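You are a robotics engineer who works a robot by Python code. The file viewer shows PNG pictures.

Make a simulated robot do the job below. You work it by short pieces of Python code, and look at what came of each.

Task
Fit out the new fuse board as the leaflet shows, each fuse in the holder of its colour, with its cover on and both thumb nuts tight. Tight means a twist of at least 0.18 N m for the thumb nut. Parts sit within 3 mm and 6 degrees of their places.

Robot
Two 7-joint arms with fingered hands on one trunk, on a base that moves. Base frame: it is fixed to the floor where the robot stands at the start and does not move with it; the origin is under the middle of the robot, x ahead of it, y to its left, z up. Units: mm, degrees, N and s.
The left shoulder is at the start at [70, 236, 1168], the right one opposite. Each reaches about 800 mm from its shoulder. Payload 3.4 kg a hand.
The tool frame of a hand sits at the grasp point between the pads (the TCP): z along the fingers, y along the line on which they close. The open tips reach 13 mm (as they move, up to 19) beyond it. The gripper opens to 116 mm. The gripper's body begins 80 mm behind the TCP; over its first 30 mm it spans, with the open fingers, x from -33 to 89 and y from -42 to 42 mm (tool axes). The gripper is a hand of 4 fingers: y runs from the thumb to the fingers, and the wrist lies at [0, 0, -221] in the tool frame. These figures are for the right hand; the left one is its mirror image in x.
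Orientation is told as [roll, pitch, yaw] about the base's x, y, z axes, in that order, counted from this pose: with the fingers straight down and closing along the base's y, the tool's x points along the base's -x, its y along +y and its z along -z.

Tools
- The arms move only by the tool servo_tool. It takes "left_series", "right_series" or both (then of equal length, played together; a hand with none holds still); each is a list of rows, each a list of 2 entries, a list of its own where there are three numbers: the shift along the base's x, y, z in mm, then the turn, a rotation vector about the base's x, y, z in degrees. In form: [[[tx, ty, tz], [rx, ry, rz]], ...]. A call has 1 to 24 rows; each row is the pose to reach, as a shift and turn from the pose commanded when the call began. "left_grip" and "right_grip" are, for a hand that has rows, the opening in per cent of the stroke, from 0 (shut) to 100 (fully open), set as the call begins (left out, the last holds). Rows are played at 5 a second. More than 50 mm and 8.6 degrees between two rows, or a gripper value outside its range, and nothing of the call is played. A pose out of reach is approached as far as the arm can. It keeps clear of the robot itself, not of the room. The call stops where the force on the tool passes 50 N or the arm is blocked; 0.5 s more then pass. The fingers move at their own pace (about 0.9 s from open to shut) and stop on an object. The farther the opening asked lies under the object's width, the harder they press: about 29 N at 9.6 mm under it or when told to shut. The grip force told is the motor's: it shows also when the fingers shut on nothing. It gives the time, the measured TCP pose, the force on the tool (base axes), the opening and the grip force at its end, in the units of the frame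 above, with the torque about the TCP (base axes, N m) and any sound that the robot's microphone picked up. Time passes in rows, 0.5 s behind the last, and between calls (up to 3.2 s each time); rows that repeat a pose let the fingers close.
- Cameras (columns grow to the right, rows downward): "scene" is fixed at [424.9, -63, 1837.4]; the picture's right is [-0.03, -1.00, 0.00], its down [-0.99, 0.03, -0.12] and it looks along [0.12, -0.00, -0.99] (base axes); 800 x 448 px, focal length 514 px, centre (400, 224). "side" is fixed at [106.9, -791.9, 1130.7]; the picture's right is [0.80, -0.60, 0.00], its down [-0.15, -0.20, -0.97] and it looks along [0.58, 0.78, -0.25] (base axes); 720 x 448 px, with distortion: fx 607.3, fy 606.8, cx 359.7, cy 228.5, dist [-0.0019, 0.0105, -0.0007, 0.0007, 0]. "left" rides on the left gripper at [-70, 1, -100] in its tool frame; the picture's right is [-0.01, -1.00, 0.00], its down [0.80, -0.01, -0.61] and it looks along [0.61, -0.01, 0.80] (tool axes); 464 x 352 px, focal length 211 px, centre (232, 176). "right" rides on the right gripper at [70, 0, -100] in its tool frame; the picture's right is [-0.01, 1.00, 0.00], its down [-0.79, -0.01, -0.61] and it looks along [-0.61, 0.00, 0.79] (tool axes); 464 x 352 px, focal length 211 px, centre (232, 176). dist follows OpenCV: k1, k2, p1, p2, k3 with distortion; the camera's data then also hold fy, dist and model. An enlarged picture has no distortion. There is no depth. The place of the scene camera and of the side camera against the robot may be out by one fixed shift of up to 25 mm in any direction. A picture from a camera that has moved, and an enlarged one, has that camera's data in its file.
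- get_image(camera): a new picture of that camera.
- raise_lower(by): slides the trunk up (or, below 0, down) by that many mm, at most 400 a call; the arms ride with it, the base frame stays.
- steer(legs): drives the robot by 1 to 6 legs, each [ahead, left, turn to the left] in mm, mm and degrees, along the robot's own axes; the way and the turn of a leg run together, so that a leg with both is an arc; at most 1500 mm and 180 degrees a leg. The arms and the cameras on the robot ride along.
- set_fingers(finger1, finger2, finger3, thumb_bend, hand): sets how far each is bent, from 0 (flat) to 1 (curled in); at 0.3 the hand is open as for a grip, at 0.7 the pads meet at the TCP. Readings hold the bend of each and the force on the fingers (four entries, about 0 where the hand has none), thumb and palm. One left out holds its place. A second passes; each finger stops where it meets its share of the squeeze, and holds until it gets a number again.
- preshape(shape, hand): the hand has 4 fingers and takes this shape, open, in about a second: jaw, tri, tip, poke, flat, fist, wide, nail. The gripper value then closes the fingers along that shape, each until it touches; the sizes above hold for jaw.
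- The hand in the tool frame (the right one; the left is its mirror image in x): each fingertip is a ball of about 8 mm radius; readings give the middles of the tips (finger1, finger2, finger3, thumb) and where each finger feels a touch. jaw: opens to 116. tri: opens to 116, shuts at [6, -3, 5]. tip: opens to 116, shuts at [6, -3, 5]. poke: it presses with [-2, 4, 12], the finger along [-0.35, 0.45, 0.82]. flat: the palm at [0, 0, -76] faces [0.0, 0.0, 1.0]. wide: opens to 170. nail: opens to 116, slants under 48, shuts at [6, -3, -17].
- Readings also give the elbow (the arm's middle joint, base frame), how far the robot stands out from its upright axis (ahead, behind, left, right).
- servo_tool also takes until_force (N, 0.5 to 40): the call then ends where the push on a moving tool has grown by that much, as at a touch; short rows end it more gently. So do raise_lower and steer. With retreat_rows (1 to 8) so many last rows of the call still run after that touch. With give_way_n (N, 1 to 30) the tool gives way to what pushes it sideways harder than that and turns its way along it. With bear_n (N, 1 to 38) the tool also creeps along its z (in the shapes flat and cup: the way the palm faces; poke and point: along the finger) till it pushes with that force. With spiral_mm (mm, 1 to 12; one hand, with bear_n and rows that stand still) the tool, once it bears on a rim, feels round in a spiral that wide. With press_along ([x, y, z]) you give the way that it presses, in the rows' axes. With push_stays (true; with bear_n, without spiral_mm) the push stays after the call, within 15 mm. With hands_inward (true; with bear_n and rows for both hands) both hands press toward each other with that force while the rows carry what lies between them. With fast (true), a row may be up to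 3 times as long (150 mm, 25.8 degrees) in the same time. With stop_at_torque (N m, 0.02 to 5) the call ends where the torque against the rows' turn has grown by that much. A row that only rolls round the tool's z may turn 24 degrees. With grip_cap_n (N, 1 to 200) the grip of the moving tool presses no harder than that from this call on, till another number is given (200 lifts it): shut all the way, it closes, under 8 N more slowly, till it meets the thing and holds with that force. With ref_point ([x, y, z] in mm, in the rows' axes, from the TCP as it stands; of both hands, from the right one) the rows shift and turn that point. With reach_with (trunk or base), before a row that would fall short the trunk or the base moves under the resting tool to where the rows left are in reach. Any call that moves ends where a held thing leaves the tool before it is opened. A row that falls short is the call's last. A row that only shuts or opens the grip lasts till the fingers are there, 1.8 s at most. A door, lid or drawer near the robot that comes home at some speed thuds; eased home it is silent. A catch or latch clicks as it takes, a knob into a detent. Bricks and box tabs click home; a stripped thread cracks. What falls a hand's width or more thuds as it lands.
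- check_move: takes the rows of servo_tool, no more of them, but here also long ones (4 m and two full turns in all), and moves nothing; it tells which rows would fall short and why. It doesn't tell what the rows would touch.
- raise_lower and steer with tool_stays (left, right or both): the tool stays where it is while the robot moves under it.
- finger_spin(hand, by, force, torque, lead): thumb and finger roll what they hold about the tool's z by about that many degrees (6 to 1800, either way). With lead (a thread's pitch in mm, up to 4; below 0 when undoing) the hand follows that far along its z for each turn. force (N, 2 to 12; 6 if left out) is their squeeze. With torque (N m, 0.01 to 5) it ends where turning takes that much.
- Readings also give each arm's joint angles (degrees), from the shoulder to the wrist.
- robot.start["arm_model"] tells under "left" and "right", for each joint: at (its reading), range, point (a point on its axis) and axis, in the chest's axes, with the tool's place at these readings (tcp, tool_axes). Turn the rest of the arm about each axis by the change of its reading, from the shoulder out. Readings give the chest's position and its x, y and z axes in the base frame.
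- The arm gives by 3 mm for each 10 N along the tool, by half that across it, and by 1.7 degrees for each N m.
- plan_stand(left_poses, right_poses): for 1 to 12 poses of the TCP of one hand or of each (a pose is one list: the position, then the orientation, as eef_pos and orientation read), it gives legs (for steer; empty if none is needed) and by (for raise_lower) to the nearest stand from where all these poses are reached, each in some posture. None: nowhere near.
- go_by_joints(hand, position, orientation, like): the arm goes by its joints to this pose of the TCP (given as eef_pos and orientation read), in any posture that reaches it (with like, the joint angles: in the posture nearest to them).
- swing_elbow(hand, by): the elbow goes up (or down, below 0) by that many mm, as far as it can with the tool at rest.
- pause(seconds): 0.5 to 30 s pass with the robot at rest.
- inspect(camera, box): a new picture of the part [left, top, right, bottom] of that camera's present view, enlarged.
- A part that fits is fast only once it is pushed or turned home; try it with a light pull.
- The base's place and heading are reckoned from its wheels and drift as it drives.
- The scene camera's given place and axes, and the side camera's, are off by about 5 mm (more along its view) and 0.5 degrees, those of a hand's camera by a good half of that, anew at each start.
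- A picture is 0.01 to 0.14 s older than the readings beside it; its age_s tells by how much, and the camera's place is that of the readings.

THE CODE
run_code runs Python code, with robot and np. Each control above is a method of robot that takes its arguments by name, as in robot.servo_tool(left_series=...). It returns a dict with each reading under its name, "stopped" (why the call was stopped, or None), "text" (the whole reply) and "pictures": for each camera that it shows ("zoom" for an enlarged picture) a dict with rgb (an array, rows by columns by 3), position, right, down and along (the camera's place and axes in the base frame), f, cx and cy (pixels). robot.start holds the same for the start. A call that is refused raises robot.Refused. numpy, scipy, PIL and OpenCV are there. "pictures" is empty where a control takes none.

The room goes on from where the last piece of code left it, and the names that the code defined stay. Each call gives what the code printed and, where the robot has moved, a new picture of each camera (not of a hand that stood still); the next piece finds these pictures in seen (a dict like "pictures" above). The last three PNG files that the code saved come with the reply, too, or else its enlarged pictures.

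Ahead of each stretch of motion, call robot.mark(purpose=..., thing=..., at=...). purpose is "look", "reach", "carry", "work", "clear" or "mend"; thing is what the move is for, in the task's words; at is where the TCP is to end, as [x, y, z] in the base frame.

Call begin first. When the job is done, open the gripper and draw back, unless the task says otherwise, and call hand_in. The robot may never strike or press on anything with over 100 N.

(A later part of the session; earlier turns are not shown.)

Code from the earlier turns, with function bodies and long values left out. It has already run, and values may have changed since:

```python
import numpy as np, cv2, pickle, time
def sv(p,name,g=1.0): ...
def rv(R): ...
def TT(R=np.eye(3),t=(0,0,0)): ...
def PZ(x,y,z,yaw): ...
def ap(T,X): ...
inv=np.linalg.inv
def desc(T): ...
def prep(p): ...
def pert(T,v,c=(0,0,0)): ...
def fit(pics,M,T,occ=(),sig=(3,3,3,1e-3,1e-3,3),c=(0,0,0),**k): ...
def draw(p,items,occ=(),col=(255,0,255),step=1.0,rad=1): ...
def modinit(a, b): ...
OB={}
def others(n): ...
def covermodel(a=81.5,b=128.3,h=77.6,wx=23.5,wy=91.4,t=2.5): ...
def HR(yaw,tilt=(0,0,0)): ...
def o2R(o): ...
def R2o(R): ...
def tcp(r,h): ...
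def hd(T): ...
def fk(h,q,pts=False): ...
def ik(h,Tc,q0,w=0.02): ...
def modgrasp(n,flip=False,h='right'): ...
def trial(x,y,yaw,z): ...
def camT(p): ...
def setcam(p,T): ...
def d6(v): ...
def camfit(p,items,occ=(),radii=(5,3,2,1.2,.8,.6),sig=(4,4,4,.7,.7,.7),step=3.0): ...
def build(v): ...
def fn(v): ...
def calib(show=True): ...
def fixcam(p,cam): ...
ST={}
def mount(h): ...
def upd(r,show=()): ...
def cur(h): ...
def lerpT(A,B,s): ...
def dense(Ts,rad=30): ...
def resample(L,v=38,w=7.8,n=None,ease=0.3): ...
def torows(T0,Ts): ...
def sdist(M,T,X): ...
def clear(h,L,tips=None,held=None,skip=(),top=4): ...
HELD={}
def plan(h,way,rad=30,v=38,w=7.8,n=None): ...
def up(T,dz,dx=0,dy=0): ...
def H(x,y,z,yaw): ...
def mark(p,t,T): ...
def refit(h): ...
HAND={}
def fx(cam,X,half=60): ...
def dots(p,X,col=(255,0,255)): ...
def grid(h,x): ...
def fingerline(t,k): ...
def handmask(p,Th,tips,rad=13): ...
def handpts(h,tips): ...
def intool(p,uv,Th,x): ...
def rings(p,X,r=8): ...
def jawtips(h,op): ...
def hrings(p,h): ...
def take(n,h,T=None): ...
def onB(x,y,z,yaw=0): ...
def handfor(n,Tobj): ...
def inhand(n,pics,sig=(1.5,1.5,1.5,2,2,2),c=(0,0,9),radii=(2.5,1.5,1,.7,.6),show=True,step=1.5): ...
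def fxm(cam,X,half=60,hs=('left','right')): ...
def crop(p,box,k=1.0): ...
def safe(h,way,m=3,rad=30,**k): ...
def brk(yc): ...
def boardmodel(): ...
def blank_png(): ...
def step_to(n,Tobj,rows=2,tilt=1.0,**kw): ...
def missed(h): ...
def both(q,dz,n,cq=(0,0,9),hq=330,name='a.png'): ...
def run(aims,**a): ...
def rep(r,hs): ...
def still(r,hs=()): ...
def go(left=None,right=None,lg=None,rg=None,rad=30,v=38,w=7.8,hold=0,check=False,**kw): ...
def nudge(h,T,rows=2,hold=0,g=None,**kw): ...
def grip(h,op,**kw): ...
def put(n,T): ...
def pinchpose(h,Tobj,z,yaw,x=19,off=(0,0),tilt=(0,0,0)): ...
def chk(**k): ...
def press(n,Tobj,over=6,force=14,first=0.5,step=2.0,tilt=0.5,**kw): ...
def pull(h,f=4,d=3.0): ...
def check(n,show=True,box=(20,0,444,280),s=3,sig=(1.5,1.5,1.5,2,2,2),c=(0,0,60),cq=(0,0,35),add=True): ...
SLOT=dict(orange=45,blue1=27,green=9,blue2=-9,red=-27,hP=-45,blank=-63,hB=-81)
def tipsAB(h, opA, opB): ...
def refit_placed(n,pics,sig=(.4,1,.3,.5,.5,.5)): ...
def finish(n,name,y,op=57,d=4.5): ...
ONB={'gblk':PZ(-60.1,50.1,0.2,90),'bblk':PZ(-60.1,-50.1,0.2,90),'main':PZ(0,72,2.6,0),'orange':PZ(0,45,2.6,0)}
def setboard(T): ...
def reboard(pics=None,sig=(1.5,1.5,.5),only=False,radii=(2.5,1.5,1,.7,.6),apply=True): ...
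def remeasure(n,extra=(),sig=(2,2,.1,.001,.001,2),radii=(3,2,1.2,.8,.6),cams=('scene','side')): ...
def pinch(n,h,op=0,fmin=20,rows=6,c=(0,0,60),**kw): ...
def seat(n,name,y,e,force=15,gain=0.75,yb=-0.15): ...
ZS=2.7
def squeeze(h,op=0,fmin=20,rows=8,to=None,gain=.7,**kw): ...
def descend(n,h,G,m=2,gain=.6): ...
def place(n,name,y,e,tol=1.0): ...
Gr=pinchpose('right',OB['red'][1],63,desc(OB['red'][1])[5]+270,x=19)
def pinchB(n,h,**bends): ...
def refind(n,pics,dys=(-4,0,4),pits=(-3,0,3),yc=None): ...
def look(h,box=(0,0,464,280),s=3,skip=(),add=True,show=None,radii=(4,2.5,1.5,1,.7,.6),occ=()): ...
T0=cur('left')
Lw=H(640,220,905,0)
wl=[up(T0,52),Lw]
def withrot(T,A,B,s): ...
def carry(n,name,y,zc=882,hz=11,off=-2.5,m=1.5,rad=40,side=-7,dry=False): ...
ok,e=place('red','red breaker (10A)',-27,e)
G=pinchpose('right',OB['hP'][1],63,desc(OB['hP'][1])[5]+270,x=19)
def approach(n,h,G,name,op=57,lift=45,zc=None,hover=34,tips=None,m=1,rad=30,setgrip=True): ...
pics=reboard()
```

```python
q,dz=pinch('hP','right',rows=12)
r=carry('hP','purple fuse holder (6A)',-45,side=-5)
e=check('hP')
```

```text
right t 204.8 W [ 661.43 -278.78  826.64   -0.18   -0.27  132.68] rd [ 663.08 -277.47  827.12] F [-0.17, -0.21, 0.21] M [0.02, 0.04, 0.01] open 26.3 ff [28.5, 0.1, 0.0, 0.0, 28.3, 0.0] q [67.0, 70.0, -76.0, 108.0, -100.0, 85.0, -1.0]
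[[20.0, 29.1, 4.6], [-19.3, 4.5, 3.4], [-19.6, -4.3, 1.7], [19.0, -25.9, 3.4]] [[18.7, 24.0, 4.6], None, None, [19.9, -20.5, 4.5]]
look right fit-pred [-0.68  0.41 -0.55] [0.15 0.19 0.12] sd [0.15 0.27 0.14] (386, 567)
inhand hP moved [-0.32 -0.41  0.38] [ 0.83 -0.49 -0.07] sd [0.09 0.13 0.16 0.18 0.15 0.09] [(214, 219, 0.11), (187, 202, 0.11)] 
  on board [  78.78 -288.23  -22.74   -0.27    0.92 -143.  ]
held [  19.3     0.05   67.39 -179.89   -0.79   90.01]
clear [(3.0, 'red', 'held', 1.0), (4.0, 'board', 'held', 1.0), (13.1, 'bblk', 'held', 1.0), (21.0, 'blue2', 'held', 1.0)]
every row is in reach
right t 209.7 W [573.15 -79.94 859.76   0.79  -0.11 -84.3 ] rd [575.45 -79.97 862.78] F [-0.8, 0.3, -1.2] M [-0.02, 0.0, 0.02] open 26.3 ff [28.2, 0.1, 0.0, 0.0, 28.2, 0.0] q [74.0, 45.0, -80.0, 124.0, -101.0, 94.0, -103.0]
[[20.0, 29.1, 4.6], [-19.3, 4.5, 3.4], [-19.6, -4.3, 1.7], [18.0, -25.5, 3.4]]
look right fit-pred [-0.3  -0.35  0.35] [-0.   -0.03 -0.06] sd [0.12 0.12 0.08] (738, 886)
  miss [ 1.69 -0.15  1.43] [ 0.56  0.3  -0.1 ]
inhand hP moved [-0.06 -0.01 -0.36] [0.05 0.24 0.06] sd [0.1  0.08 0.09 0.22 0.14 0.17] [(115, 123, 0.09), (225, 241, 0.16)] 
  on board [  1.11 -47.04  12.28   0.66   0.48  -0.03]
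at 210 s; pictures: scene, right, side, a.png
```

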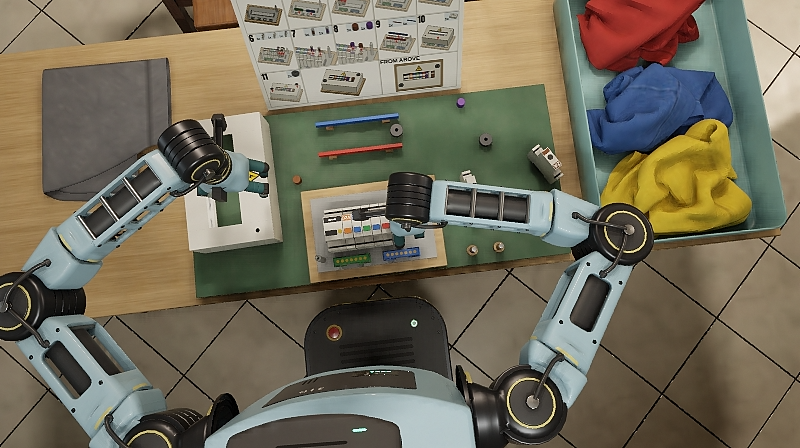

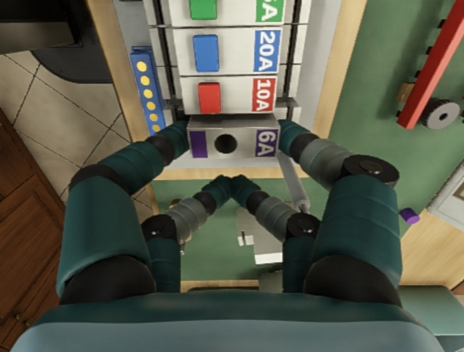

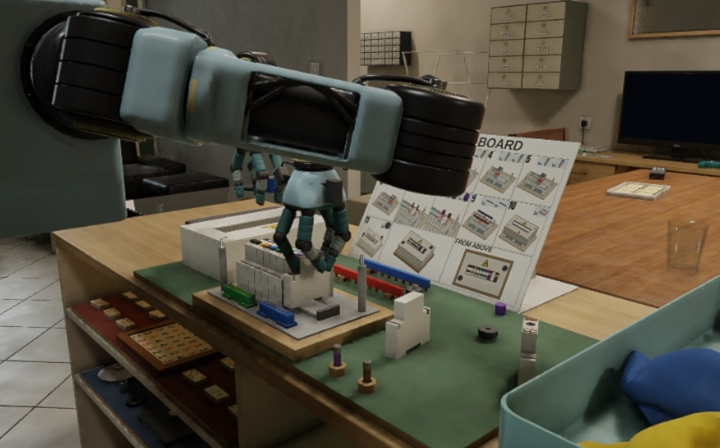

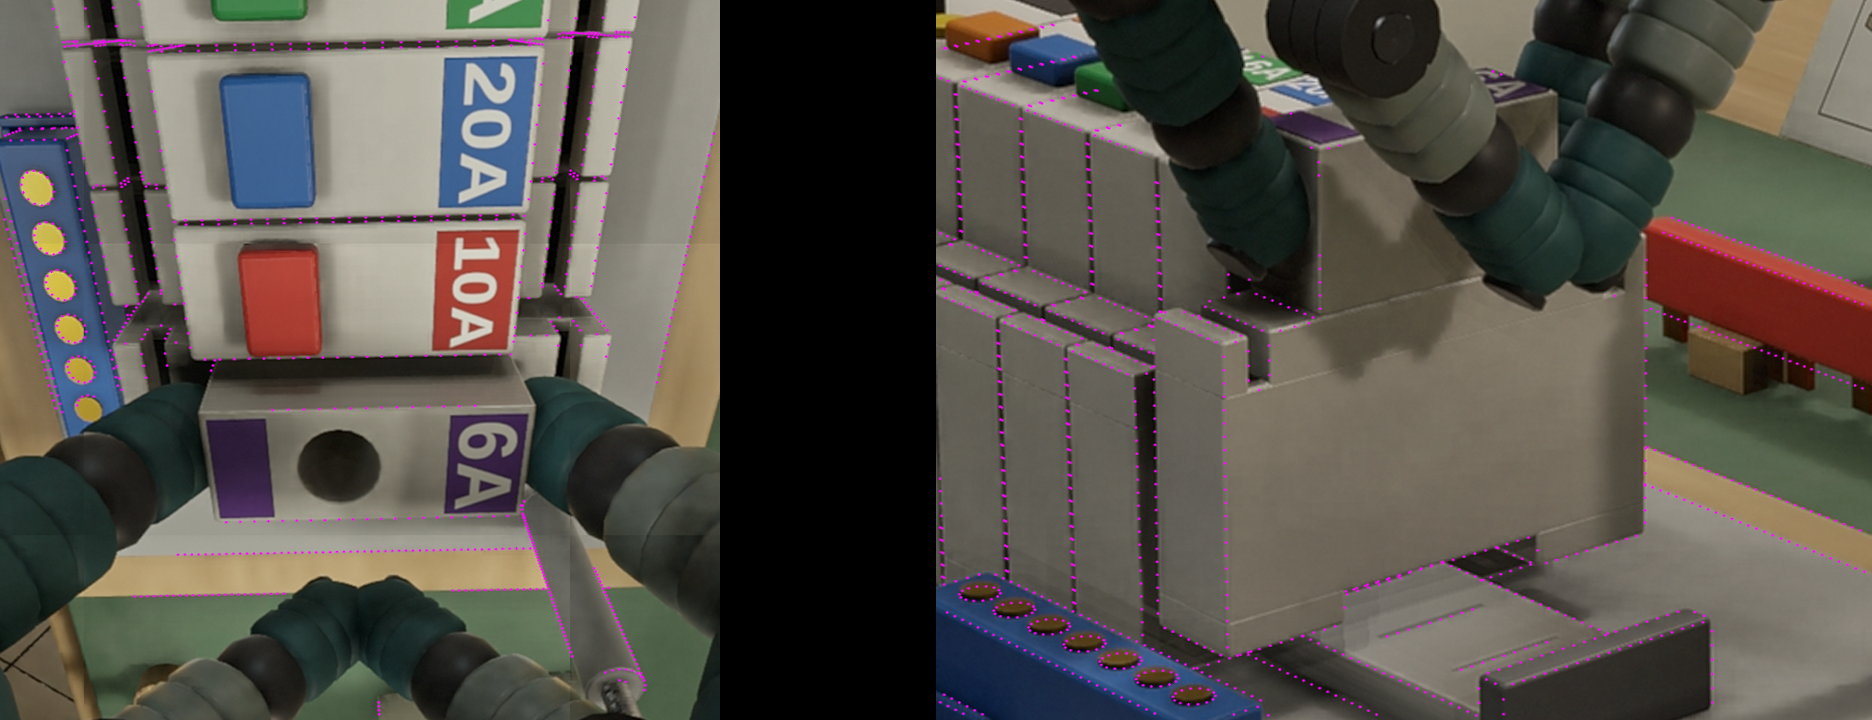

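```python
ok,e=place('hP','purple fuse holder (6A)',-45,e,tol=1.3); assert ok
print(clear('right',[cur('right')],jawtips('right',57),held='hP',skip=['mat','red']))
r=finish('hP','purple fuse holder (6A)',-45); ONB['hP']=PZ(0,-45,ZS,0)
blank_png()
for rel,x in ((270,19),(90,19),(90,-19),(270,-19)):
    G=pinchpose('right',OB['blank'][1],63,desc(OB['blank'][1])[5]+rel,x=x); print(rel,x,hd(G),clear('right',[G],jawtips('right',57),skip=['mat','blank'],top=2))
```

```text
right t 211.9 W [573.25 -77.25 853.01   0.71   0.51 -84.34] rd [571.55 -77.27 851.57] F [0.4, 0.7, -1.2] M [-0.06, -0.01, -0.01] open 26.2 ff [30.0, 0.0, 0.1, 0.0, 29.2, 0.0] q [73.0, 45.0, -81.0, 124.0, -103.0, 93.0, -103.0]
   >> heard: snap | stopped in row 8 (right hand): the force on the tool changed by as much as was asked; the commanded pose now lies on the row's line, as far along as the tool got
look right fit-pred [-1.02 -0.65 -1.26] [ 0.04 -0.07 -0.03] sd [0.11 0.12 0.08] (703, 790)
  miss [-1.65  0.85  0.14] [ 0.09 -0.23 -0.01]
inhand hP moved [-0.41  0.06  0.05] [-0.06 -0.74  0.02] sd [0.12 0.1  0.12 0.26 0.18 0.19] [(72, 82, 0.06), (183, 208, 0.15)] 
  on board [ -0.63 -44.57   2.91   0.6   -0.5    0.01]
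snapped True
[(0.4, 'board', 'held', np.float64(0.0)), (12.3, 'bblk', 'held', np.float64(0.0)), (18.1, 'blue2', 'held', np.float64(0.0)), (36.1, 'green', 'held', np.float64(0.0))]
right t 212.8 W [572.23 -77.9  852.76   0.79   0.55 -84.37] rd [571.45 -78.37 853.37] F [-0.4, 0.1, -6.9] M [-0.13, -0.03, 0.0] open 26.0 ff [28.7, 0.1, 0.0, 0.1, 28.8, 0.0] q [73.0, 44.0, -81.0, 124.0, -103.0, 94.0, -103.0]
pull -6.9
right t 214.9 W [572.23 -77.9  852.76   0.79   0.55 -84.37] rd [571.35 -77.87 853.07] F [0.05, -0.29, -0.77] M [-0.01, 0.04, -0.01] open 57.2 ff [0.0, 0.0, 0.1, 0.0, 0.0, 0.0] q [73.0, 44.0, -81.0, 124.0, -103.0, 93.0, -103.0]
270 19 [ 639.9  -233.37  825.7     0.      0.    -76.15] [(45.2, 'board', 'body', np.float64(0.0)), (68.9, 'nutR', 'f2', np.float64(0.0))]
90 19 [ 630.81 -196.47  825.7     0.      0.    103.85] [(42.2, 'board', 'f3', np.float64(0.0)), (71.0, 'fuseP', 'f2', np.float64(0.0))]
90 -19 [ 639.9  -233.37  825.7     0.      0.    103.85] [(67.9, 'board', 'f3', np.float64(0.0)), (68.9, 'nutR', 'f4', np.float64(0.0))]
270 -19 [ 630.81 -196.47  825.7     0.      0.    -76.15] [(37.9, 'board', 'body', np.float64(0.0)), (66.8, 'hP', 'body', np.float64(0.0))]
at 215 s; pictures: scene, right, side, z.png
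```

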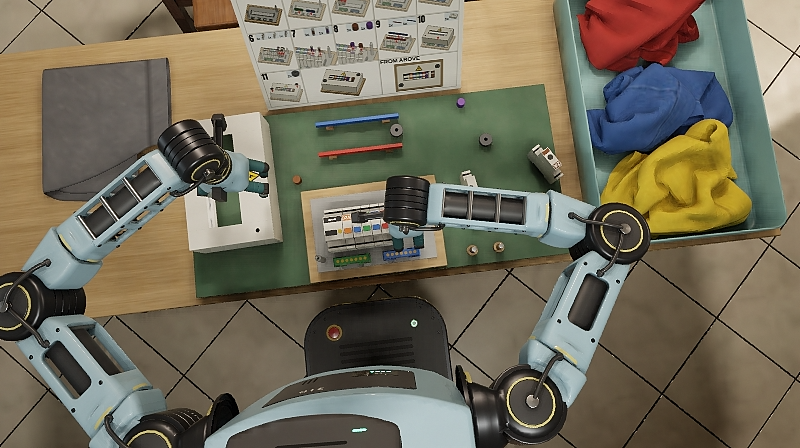

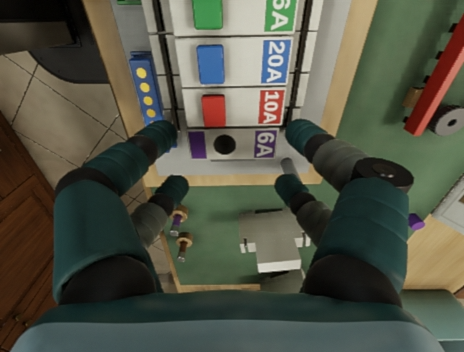

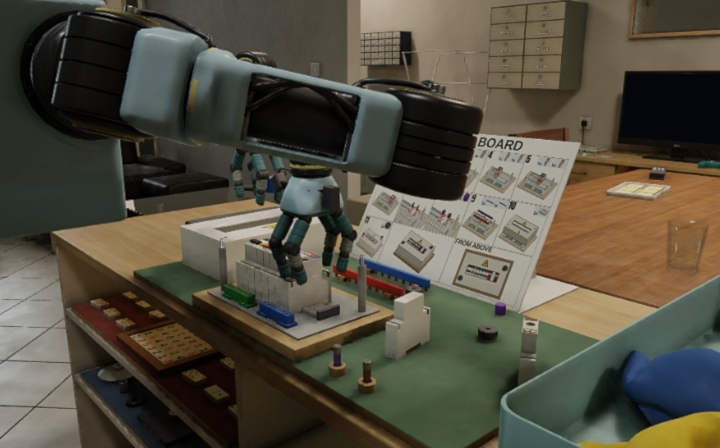

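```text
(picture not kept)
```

```python
G=pinchpose('right',OB['blank'][1],63,desc(OB['blank'][1])[5]+270,x=19)
r=approach('blank','right',G,'blank module',m=3)
pics=reboard(); tp=descend('blank','right',G)
assert abs(tp[0,1]+tp[3,1])/2<3
q,dz=pinch('blank','right',rows=12,to=G if np.linalg.norm(cur('right')[:3,3]-G[:3,3])>1.5 else None)
r=carry('blank','blank module',-63,side=-4)
e=check('blank')
```

```text
clear [(4.4, 'hP', 'f1', 0.0), (7.8, 'red', 'f1', 0.0), (13.7, 'board', 'f2', 0.0), (18.5, 'blank', 'f1', 1.0)]
every row is in reach
right t 217.1 W [ 639.9  -233.37  859.7     0.      0.    -76.15] rd [ 639.07 -232.66  861.31] F [0.2, 0.5, 0.5] M [-0.01, 0.01, 0.01] open 57.0 ff [0.0, 0.0, 0.0, 0.1, 0.1, 0.1] q [72.0, 68.0, -76.0, 115.0, -97.0, 91.0, -142.0]
look right fit-pred [ 0.11 -1.33  0.64] [ 0.01  0.05 -0.05] sd [0.2  0.21 0.09] (467, 542)
  miss [ 1.09 -2.44  1.35] [-0.17  0.29 -0.06]
board shift [-0.01 -0.01 -0.01] [0.02 0.02 0.01] 5555 8116
clear [(6.4, 'blank', 'f4', 1.0), (46.2, 'board', 'body', 1.0), (68.7, 'nutR', 'f2', 1.0), (73.9, 'fuseP', 'f4', 1.0)]
right t 218.3 W [ 640.34 -234.34  826.24    0.      0.    -76.15] rd [ 639.78 -232.17  827.51] F [-1.0, 0.7, 0.4] M [-0.02, -0.03, 0.0] open 57.0 ff [0.1, 0.0, 0.1, 0.0, 0.0, 0.0] q [68.0, 67.0, -78.0, 114.0, -101.0, 86.0, -143.0]
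look right fit-pred [-1.1  -1.98  0.09] [ 0.07 -0.08 -0.1 ] sd [0.18 0.18 0.1 ] (377, 436)
  miss [ 0.63 -0.69  1.81] [-0.15 -0.09  0.41]
[[ 37.71  -0.27  64.59]
 [ 36.98 -38.38  64.8 ]
 [-36.02 -39.    64.53]
 [-37.59  -1.21  64.22]]
right t 221.3 W [ 640.09 -233.57  826.24    0.02   -0.05  -76.03] rd [ 639.78 -232.37  826.11] F [0.07, -0.13, 0.06] M [-0.03, -0.01, 0.0] open 25.5 ff [28.4, 0.0, 0.0, 0.1, 28.3, 0.1] q [68.0, 67.0, -78.0, 114.0, -101.0, 86.0, -142.0]
[[18.8, 28.1, 5.1], [-18.8, 5.6, 4.5], [-18.4, -3.5, 3.4], [19.4, -25.5, 3.5]] [[19.5, 23.1, 5.5], None, None, [19.4, -21.6, 4.2]]
look right fit-pred [ 0.38 -1.37 -0.01] [0.01 0.06 0.14] sd [0.41 0.32 0.12] (180, 229)
inhand blank moved [0.45 0.2  1.04] [-0.24  1.04 -0.04] sd [0.09 0.07 0.07 0.1  0.13 0.11] [(211, 216, 0.07), (218, 243, 0.13)] 
  on board [  46.96 -207.12  -22.3     0.01    1.06    8.13]
held [  19.35   -0.99   66.56 -179.84   -1.17   90.02]
clear [(3.0, 'hP', 'held', 1.0), (4.0, 'board', 'held', 1.0), (13.1, 'bblk', 'held', 1.0), (21.0, 'red', 'held', 1.0)]
every row is in reach
!! reading differs from aim [-3.36  2.63 -1.09]
right t 223.9 W [574.24 -96.36 857.17   0.98   0.15 -84.46] rd [572.16 -95.17 857.88] F [0.4, -1.0, 0.2] M [-0.02, 0.01, 0.05] open 25.5 ff [28.4, 0.2, 0.0, 0.0, 28.4, 0.0] q [74.0, 49.0, -81.0, 126.0, -102.0, 93.0, -105.0]
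[[18.8, 28.1, 5.1], [-18.8, 5.6, 4.5], [-18.4, -3.5, 3.4], [19.4, -25.5, 3.5]]
look right fit-pred [-0.73  0.05  0.07] [-0.07 -0.02  0.01] sd [0.12 0.13 0.08] (582, 723)
  miss [-2.01  1.5  -1.73] [ 0.21  0.2  -0.15]
inhand blank moved [ 0.09  0.2  -0.02] [ 0.27  0.21 -0.1 ] sd [0.12 0.08 0.1  0.25 0.15 0.17] [(97, 102, 0.05), (206, 230, 0.11)] 
  on board [ -2.1  -63.05   9.34   0.52   0.37  -0.25]
at 224 s; pictures: scene, right, side, a.png
```

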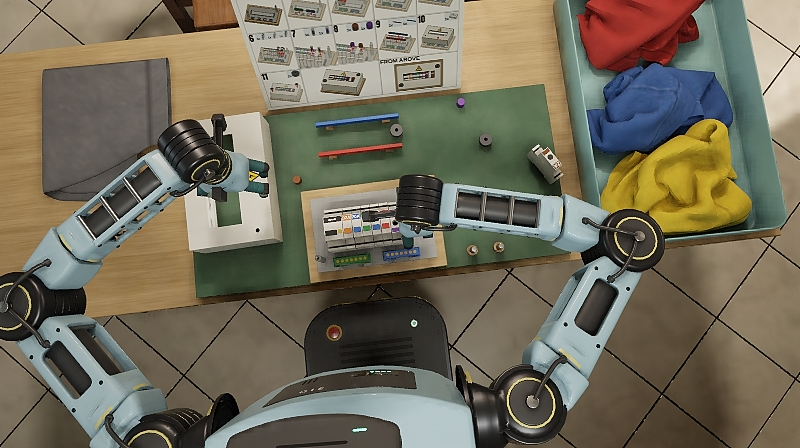

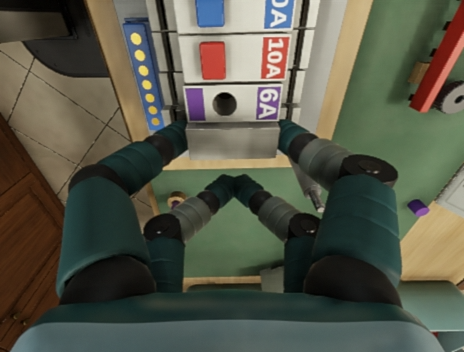

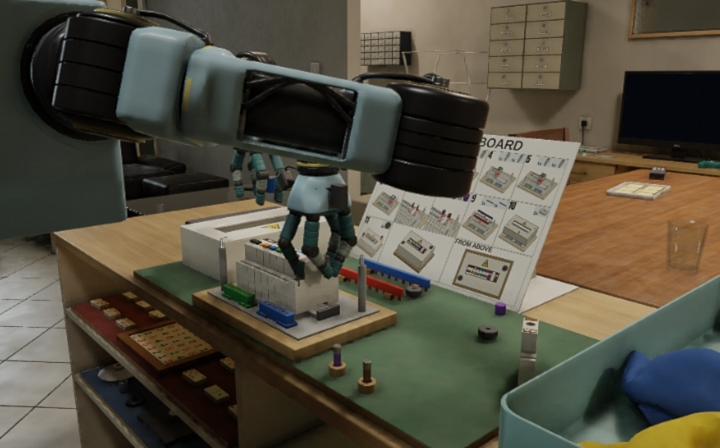

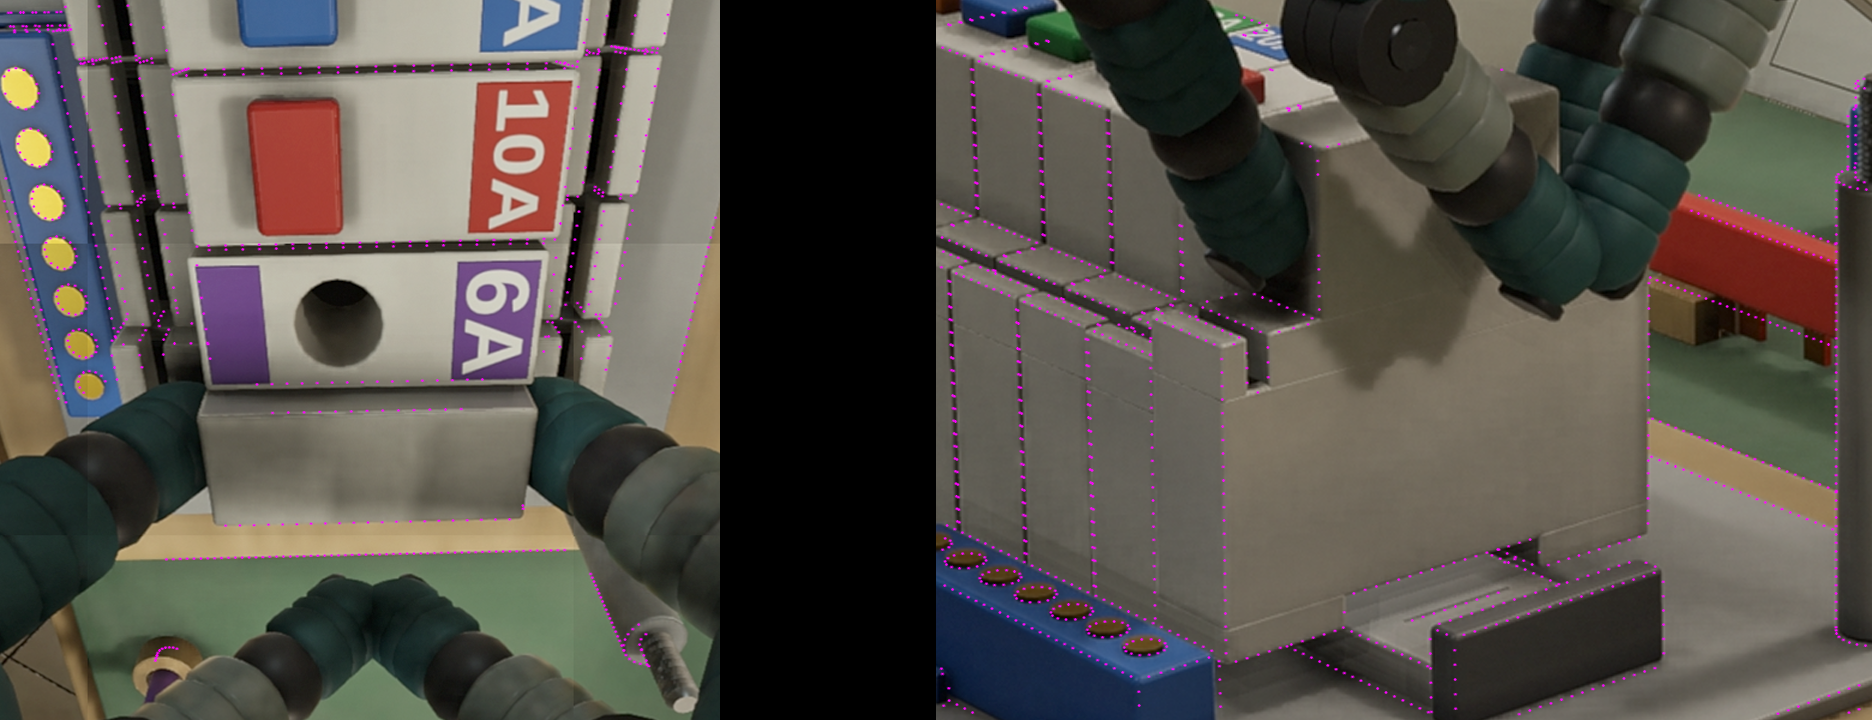

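```python
ok,e=place('blank','blank module',-63,e,tol=1.2); assert ok
finish('blank','blank module',-63,op=None); ONB['blank']=PZ(0,-63,ZS,0)
r=pinchB('blank','right',finger1=0.48,thumb_bend=0.48)
print(clear('right',[cur('right')],skip=['mat'])); blank_png()
```

```text
right t 224.6 W [575.31 -96.58 857.1    0.99   0.07 -84.21] rd [574.26 -94.27 857.08] F [-1.0, -0.2, 0.9] M [-0.02, 0.08, 0.04] open 25.5 ff [28.1, 0.0, 0.0, 0.0, 29.1, 0.1] q [74.0, 48.0, -81.0, 125.0, -102.0, 93.0, -105.0]
look right fit-pred [ 0.6  -0.92  1.03] [0.04 0.03 0.01] sd [0.12 0.13 0.08] (585, 750)
  miss [ 0.48  1.13 -0.18] [ 0.    0.07 -0.17]
inhand blank moved [-0.01 -0.13  0.05] [-0.61  0.1   0.25] sd [0.12 0.08 0.1  0.25 0.14 0.19] [(88, 98, 0.07), (222, 239, 0.17)] 
  on board [ -0.05 -63.16   9.07  -0.06   0.59   0.08]
right t 226.7 W [576.84 -94.93 851.88   1.13   0.47 -84.22] rd [575.86 -94.47 853.08] F [-1.9, -0.9, 3.7] M [0.04, 0.03, 0.05] open 25.5 ff [28.5, 0.0, 0.0, 0.0, 30.7, 0.0] q [73.0, 48.0, -81.0, 125.0, -102.0, 92.0, -105.0]
   >> stopped in row 7 (right hand): the force on the tool changed by as much as was asked; the commanded pose now lies on the row's line, as far along as the tool got
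look right fit-pred [-0.13 -0.47  0.47] [-0.07 -0.03 -0.12] sd [0.12 0.12 0.08] (603, 746)
  miss [0.92 0.04 1.8 ] [ 0.34 -0.2   0.12]
inhand blank moved [-0.17  0.15  0.52] [-0.1  -0.41  0.06] sd [0.12 0.09 0.11 0.25 0.17 0.18] [(82, 89, 0.06), (208, 224, 0.16)] 
  on board [  1.41 -62.81   5.12   0.11  -0.04   0.18]
snapped False
Traceback (most recent call last):
  File "code84", line 2, in <module>
    ok,e=place('blank','blank module',-63,e,tol=1.2); assert ok
                                                             ^^
AssertionError
at 227 s; pictures: scene, right, side, z.png, a.png
```

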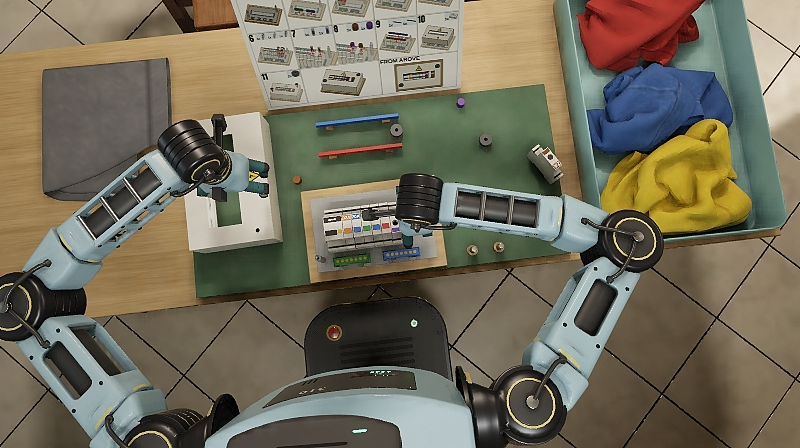

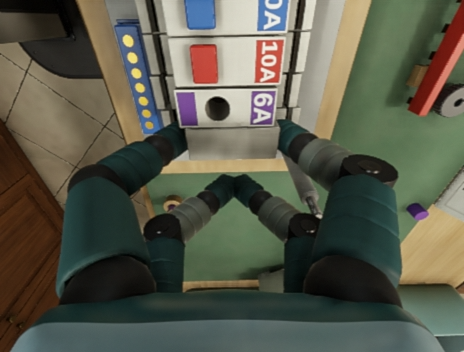

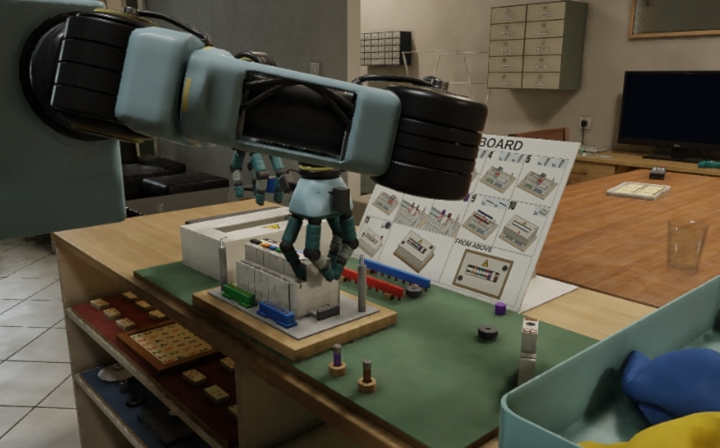

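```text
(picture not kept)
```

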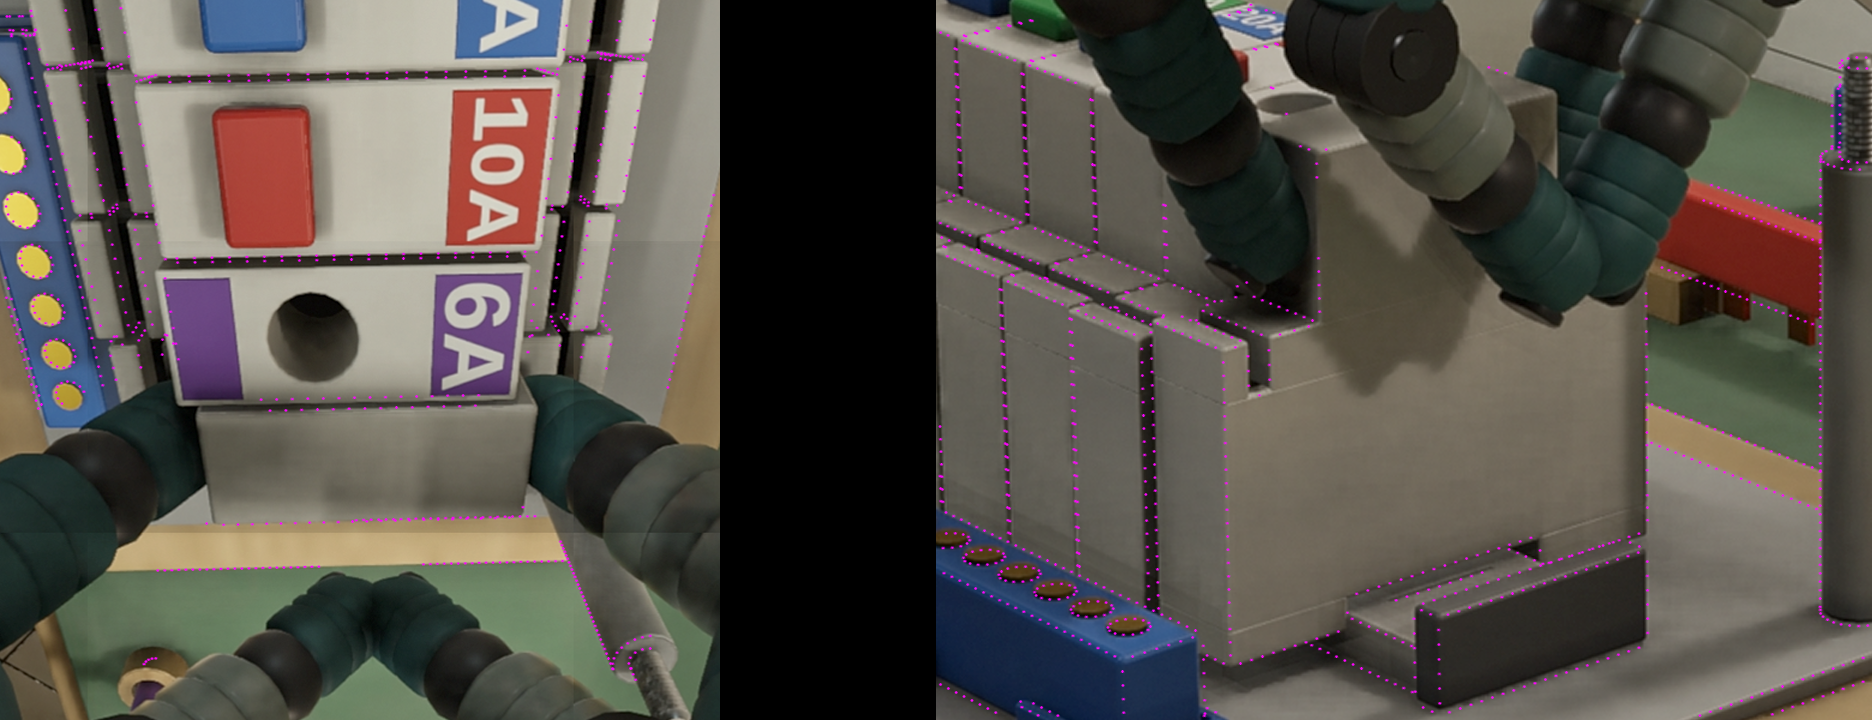

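```python
r=press('blank',onB(0.1,-63.4,ZS,0),over=9,force=16,step=2.5,tilt=0.0,first=-0.8)
ok='snap' in r['text']; e=check('blank',add=False); print(ok)
```

```text
right t 228.6 W [576.8  -94.96 849.42   1.33   0.44 -84.29] rd [574.96 -95.87 850.78] F [-1.6, 0.6, 0.9] M [-0.01, 0.0, 0.07] open 25.8 ff [28.4, 0.0, 0.0, 0.0, 30.3, 0.0] q [73.0, 49.0, -82.0, 126.0, -103.0, 92.0, -105.0]
   >> heard: snap | stopped in row 6 (right hand): the force on the tool changed by as much as was asked; the commanded pose now lies on the row's line, as far along as the tool got
look right fit-pred [-1.33 -0.9   0.32] [0.02 0.06 0.02] sd [0.12 0.12 0.08] (577, 717)
  miss [ 0.07  0.26 -0.19] [ 0.08 -0.11  0.25]
inhand blank moved [0.39 0.08 0.1 ] [-0.28  0.23 -0.12] sd [0.13 0.1  0.12 0.28 0.21 0.2 ] [(76, 83, 0.05), (183, 206, 0.17)] 
  on board [  0.38 -63.29   2.63  -0.07   0.1    0.13]
True
at 229 s; pictures: scene, side, a.png
```

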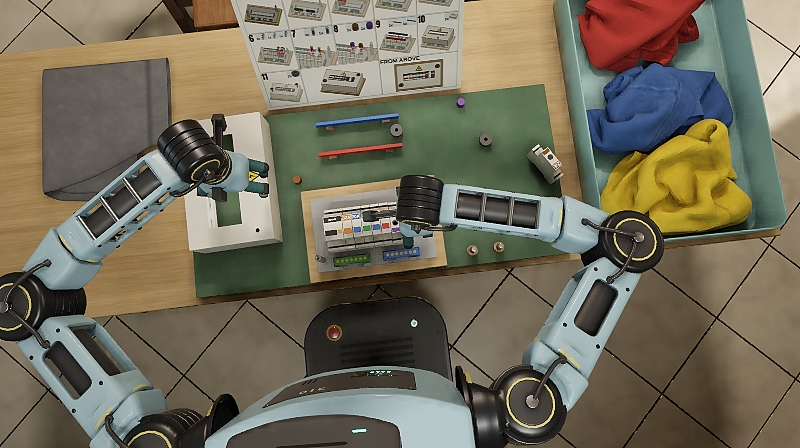

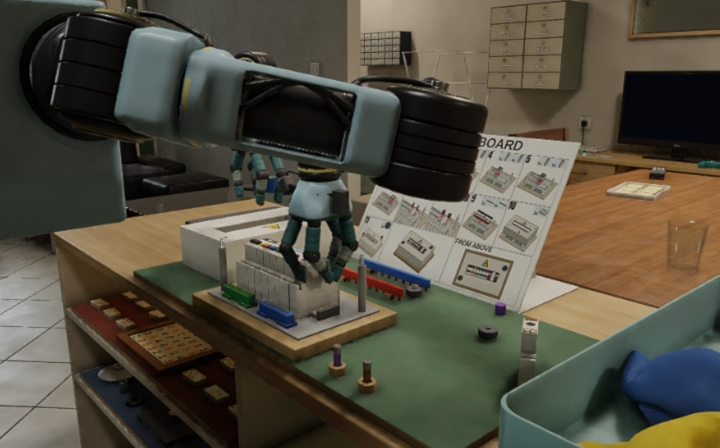

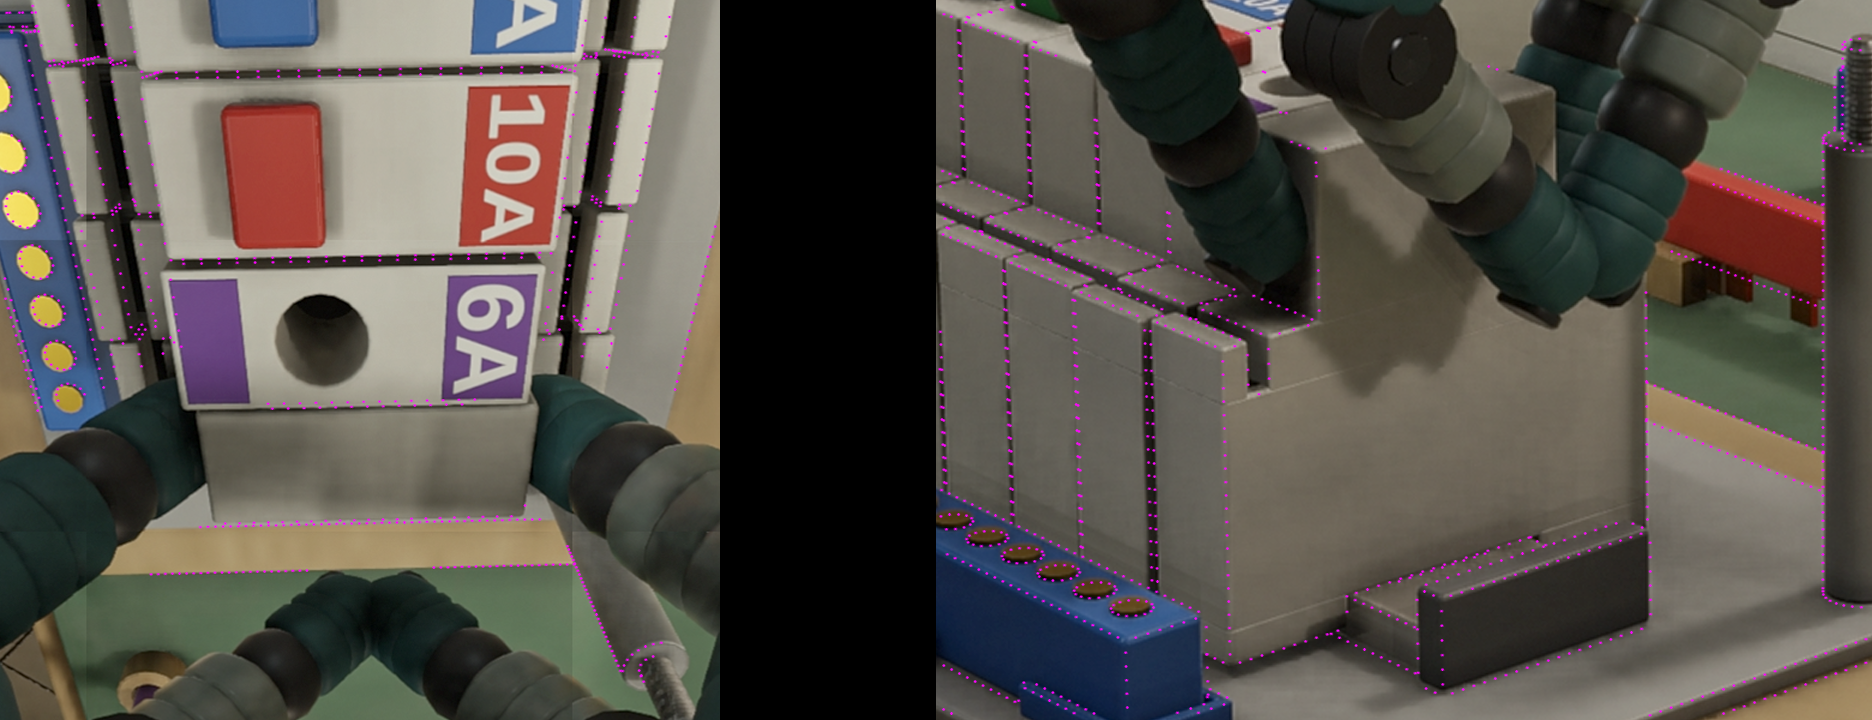

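```python
finish('blank','blank module',-63,op=None); ONB['blank']=PZ(0.3,-63.2,ZS,0)
r=pinchB('blank','right',finger1=0.49,thumb_bend=0.49)
assert max(r['right_finger forces'])<1
G=pinchpose('right',OB['hB'][1],63,desc(OB['hB'][1])[5]+270,x=19)
T0=cur('right'); way=[up(T0,48),withrot(up(G,T0[2,3]+48-G[2,3]),T0,G,.93),up(G,40)]
safe('right',way,m=1,skip=['mat']); chk(right=way,w=8)
mark('reach','brown fuse holder (2A)',G)
r=go(right=way,w=8)
q=look('right'); missed('right'); pics=reboard()
for n in SLOT:
    if n in ONB: refit_placed(n,pics,sig=(1,1,.5,1,1,1))
print(clear('right',[G],jawtips('right',57),skip=['mat','hB']))
a=fx('scene',ap(OB['board'][1],[0,0,50]),60); sv(a,'a.png',.8)
```

```text
right t 229.2 W [575.47 -95.86 850.74   1.27   0.47 -84.27] rd [574.76 -96.27 851.28] F [1.8, 2.0, -2.7] M [-0.02, -0.06, 0.02] open 25.8 ff [28.3, 0.0, 0.1, 0.1, 27.0, 0.0] q [73.0, 48.0, -82.0, 126.0, -103.0, 93.0, -105.0]
pull -2.7
right t 230.4 W [575.47 -95.86 850.74   1.27   0.47 -84.27] rd [572.96 -96.07 851.78] F [0.95, 0.52, -0.9] M [0.03, 0.0, -0.02] open 63.4 ff [0.1, 0.0, 0.0, 0.0, 0.0, 0.1] q [73.0, 49.0, -82.0, 126.0, -103.0, 93.0, -105.0]
[[18.8, 38.9, 5.4], [-18.8, 5.6, 4.5], [-18.4, -3.5, 3.4], [18.1, -39.1, 5.0]] [0.48, 0.71, 0.72, 0.49] None
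clear [(4.4, 'blank', 'f4', 0.0), (8.5, 'hP', 'f4', 0.0), (12.0, 'board', 'f2', 0.0), (23.3, 'red', 'f1', 0.0)]
every row is in reach
right t 235.2 W [ 677.22 -357.39  865.82    0.      0.    125.81] rd [ 676.28 -359.96  868.44] F [-0.3, -1.0, 0.4] M [0.01, -0.01, 0.01] open 63.1 ff [0.0, 0.0, 0.0, 0.1, 0.0, 0.0] q [70.0, 76.0, -72.0, 99.0, -94.0, 89.0, -9.0]
look right fit-pred [ 0.37 -1.57  0.46] [ 0.01  0.17 -0.04] sd [0.14 0.21 0.17] (424, 612)
  miss [-1.23 -4.19  1.93] [ 0.6   0.43 -0.  ]
board shift [ 0.03 -0.03  0.02] [0.01 0.02 0.01] 5803 8599
orange on board [ 0.1  44.63  2.83 -0.38 -0.06  0.18] [(169, 315, 0.12), (166, 315, 0.13), (193, 222, 0.17), (92, 94, 0.13)]
blue1 on board [ 0.04 27.09  2.8  -0.01 -0.01  0.67] [(172, 328, 0.13), (174, 328, 0.1), (209, 236, 0.11), (144, 145, 0.11)]
green on board [ 0.09  8.81  2.81 -0.21 -0.1  -0.1 ] [(178, 324, 0.13), (178, 324, 0.13), (189, 223, 0.19), (131, 137, 0.2)]
blue2 on board [-0.   -9.12  2.82 -0.06  0.02  0.74] [(166, 357, 0.13), (171, 357, 0.12), (194, 219, 0.11), (137, 138, 0.1)]
red on board [  0.13 -26.76   2.75   0.27  -0.1    0.2 ] [(225, 422, 0.09), (224, 422, 0.1), (197, 218, 0.15), (143, 159, 0.16)]
hP on board [ -0.63 -45.44   2.99   0.06  -0.4   -0.15] [(229, 420, 0.09), (227, 420, 0.09), (213, 219, 0.12), (168, 185, 0.12)]
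blank on board [  0.67 -62.74   2.71   0.95  -0.3    0.16] [(107, 205, 0.06), (164, 328, 0.1), (285, 292, 0.09), (347, 353, 0.11)]
[(23.0, 'basket', 'f1', np.float64(0.0)), (79.3, 'nutR', 'f3', np.float64(0.0)), (136.9, 'fuseB', 'f2', np.float64(0.0)), (166.7, 'capP', 'f3', np.float64(0.0))]
at 235 s; pictures: scene, right, side, a.png
```

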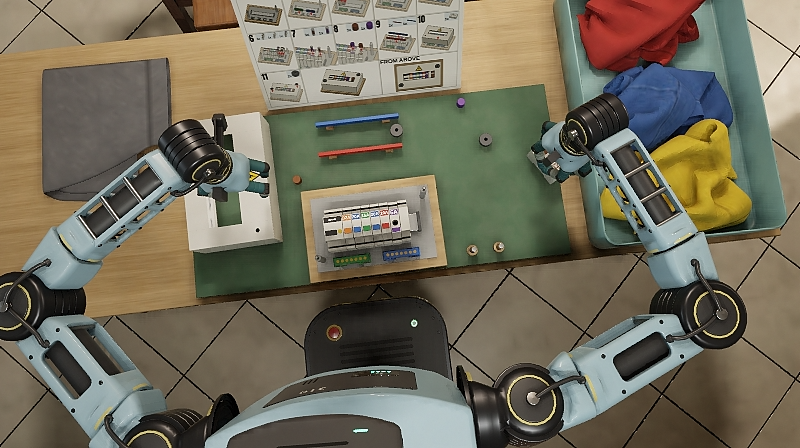

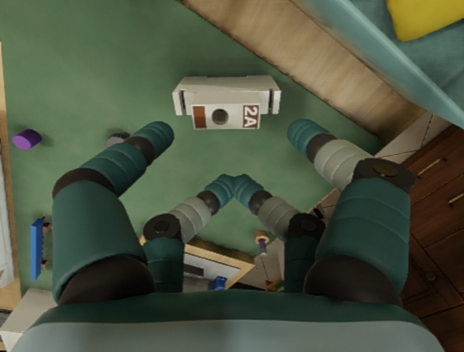

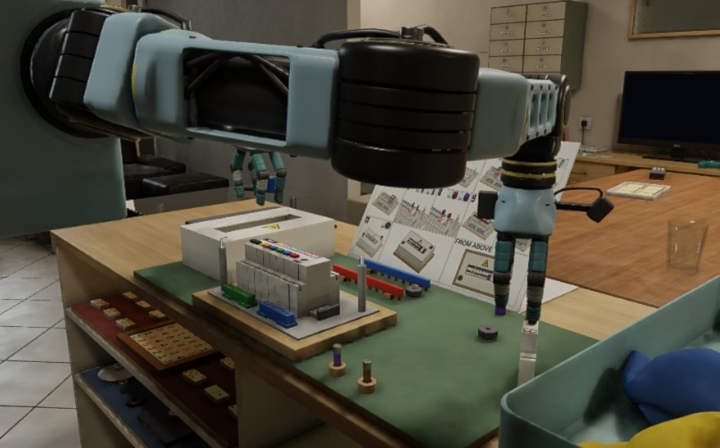

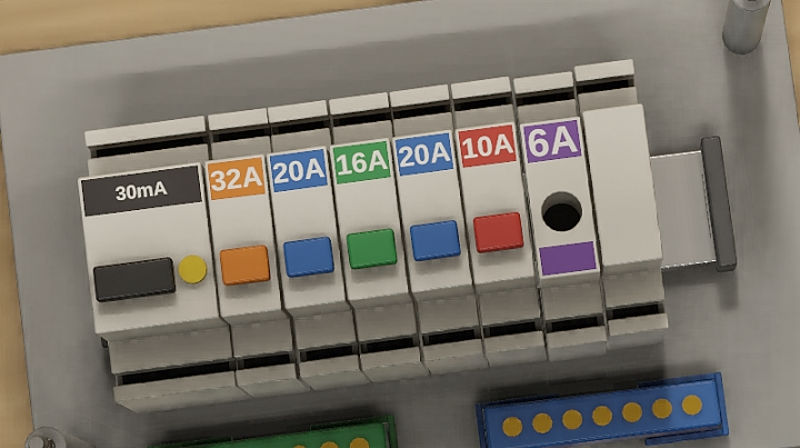

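```python
for n in SLOT:
    if n in ONB: ONB[n]=inv(OB['board'][1])@OB[n][1]
tp=descend('hB','right',G)
assert abs(tp[0,1]+tp[3,1])/2<3
q,dz=pinch('hB','right',rows=12,to=G if np.linalg.norm(cur('right')[:3,3]-G[:3,3])>1.5 else None)
r=carry('hB','brown fuse holder (2A)',-81,side=-3,hz=19.5,off=-3.2)
e=check('hB')
```

```text
clear [(6.5, 'hB', 'f1', 1.0), (20.8, 'basket', 'f1', 1.0), (92.5, 'nutR', 'f4', 1.0), (145.5, 'fuseB', 'f2', 1.0)]
!! reading differs from aim [-0.84  4.2  -1.15]
right t 236.5 W [ 677.43 -357.16  824.61   -0.22    0.09  125.89] rd [ 675.89 -354.87  825.44] F [-0.1, 0.5, 0.0] M [0.02, 0.01, -0.02] open 63.1 ff [0.0, 0.1, 0.1, 0.0, 0.0, 0.1] q [65.0, 75.0, -74.0, 98.0, -98.0, 83.0, -8.0]
look right fit-pred [-0.32 -0.94  0.99] [ 0.02  0.2  -0.01] sd [0.15 0.19 0.21] (233, 324)
  miss [-0.11 -0.72 -0.22] [ 0.08 -0.02  0.07]
[[ 39.38   0.36  62.03]
 [  6.12 -37.28  62.99]
 [ -2.98 -36.89  64.1 ]
 [-38.62  -0.43  62.51]]
right t 239.0 W [ 677.11 -358.1   825.6    -0.06   -0.05  125.88] rd [ 676.49 -355.77  823.84] F [-0.09, 0.08, 0.09] M [0.03, -0.01, -0.01] open 24.6 ff [27.0, 0.1, 0.0, 0.1, 27.0, 0.0] q [65.0, 75.0, -74.0, 98.0, -98.0, 83.0, -8.0]
[[19.4, 27.9, 4.1], [-18.2, 4.5, 5.0], [-19.2, -2.7, 5.1], [18.1, -26.3, 3.5]] [[18.6, 24.0, 4.5], None, None, [18.3, -20.9, 3.2]]
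look right fit-pred [-0.8   0.83  0.  ] [-0.11  0.19 -0.01] sd [0.78 0.99 0.41] (105, 187)
inhand hB moved [-0.49  0.15  1.06] [ 1.06 -0.77  0.67] sd [0.1  0.14 0.18 0.17 0.17 0.13] [(210, 218, 0.08), (109, 128, 0.15)] 
  on board [  84.95 -368.25  -22.15   -0.4     1.24 -149.22]
held [ 18.47  -0.59  65.63 179.63  -1.17  89.31]
clear [(2.7, 'blank', 'held', 1.0), (4.5, 'board', 'held', 1.0), (13.2, 'bblk', 'held', 1.0), (21.1, 'hP', 'held', 1.0)]
every row is in reach
right t 243.9 W [ 576.8  -116.22  866.34    1.16    0.39  -84.99] rd [ 576.66 -114.27  865.78] F [0.3, -1.0, -0.7] M [-0.02, -0.01, 0.03] open 24.3 ff [27.1, 0.0, 0.0, 0.0, 27.3, 0.0] q [71.0, 53.0, -77.0, 127.0, -101.0, 94.0, -108.0]
[[19.4, 27.9, 4.1], [-18.2, 4.5, 5.0], [-19.2, -2.7, 5.1], [18.8, -25.8, 2.3]]
look right fit-pred [-1.24 -1.12 -0.78] [-0.04  0.02 -0.13] sd [0.13 0.15 0.1 ] (573, 697)
  miss [0.62 1.45 0.52] [0.3  0.29 0.16]
inhand hB moved [-0.11  0.76  0.36] [-0.23 -0.07 -1.36] sd [0.11 0.08 0.09 0.22 0.14 0.17] [(109, 126, 0.09), (213, 239, 0.16)] 
  on board [  0.43 -81.9   20.48   0.1    0.21  -1.2 ]
at 244 s; pictures: scene, right, side, a.png
```

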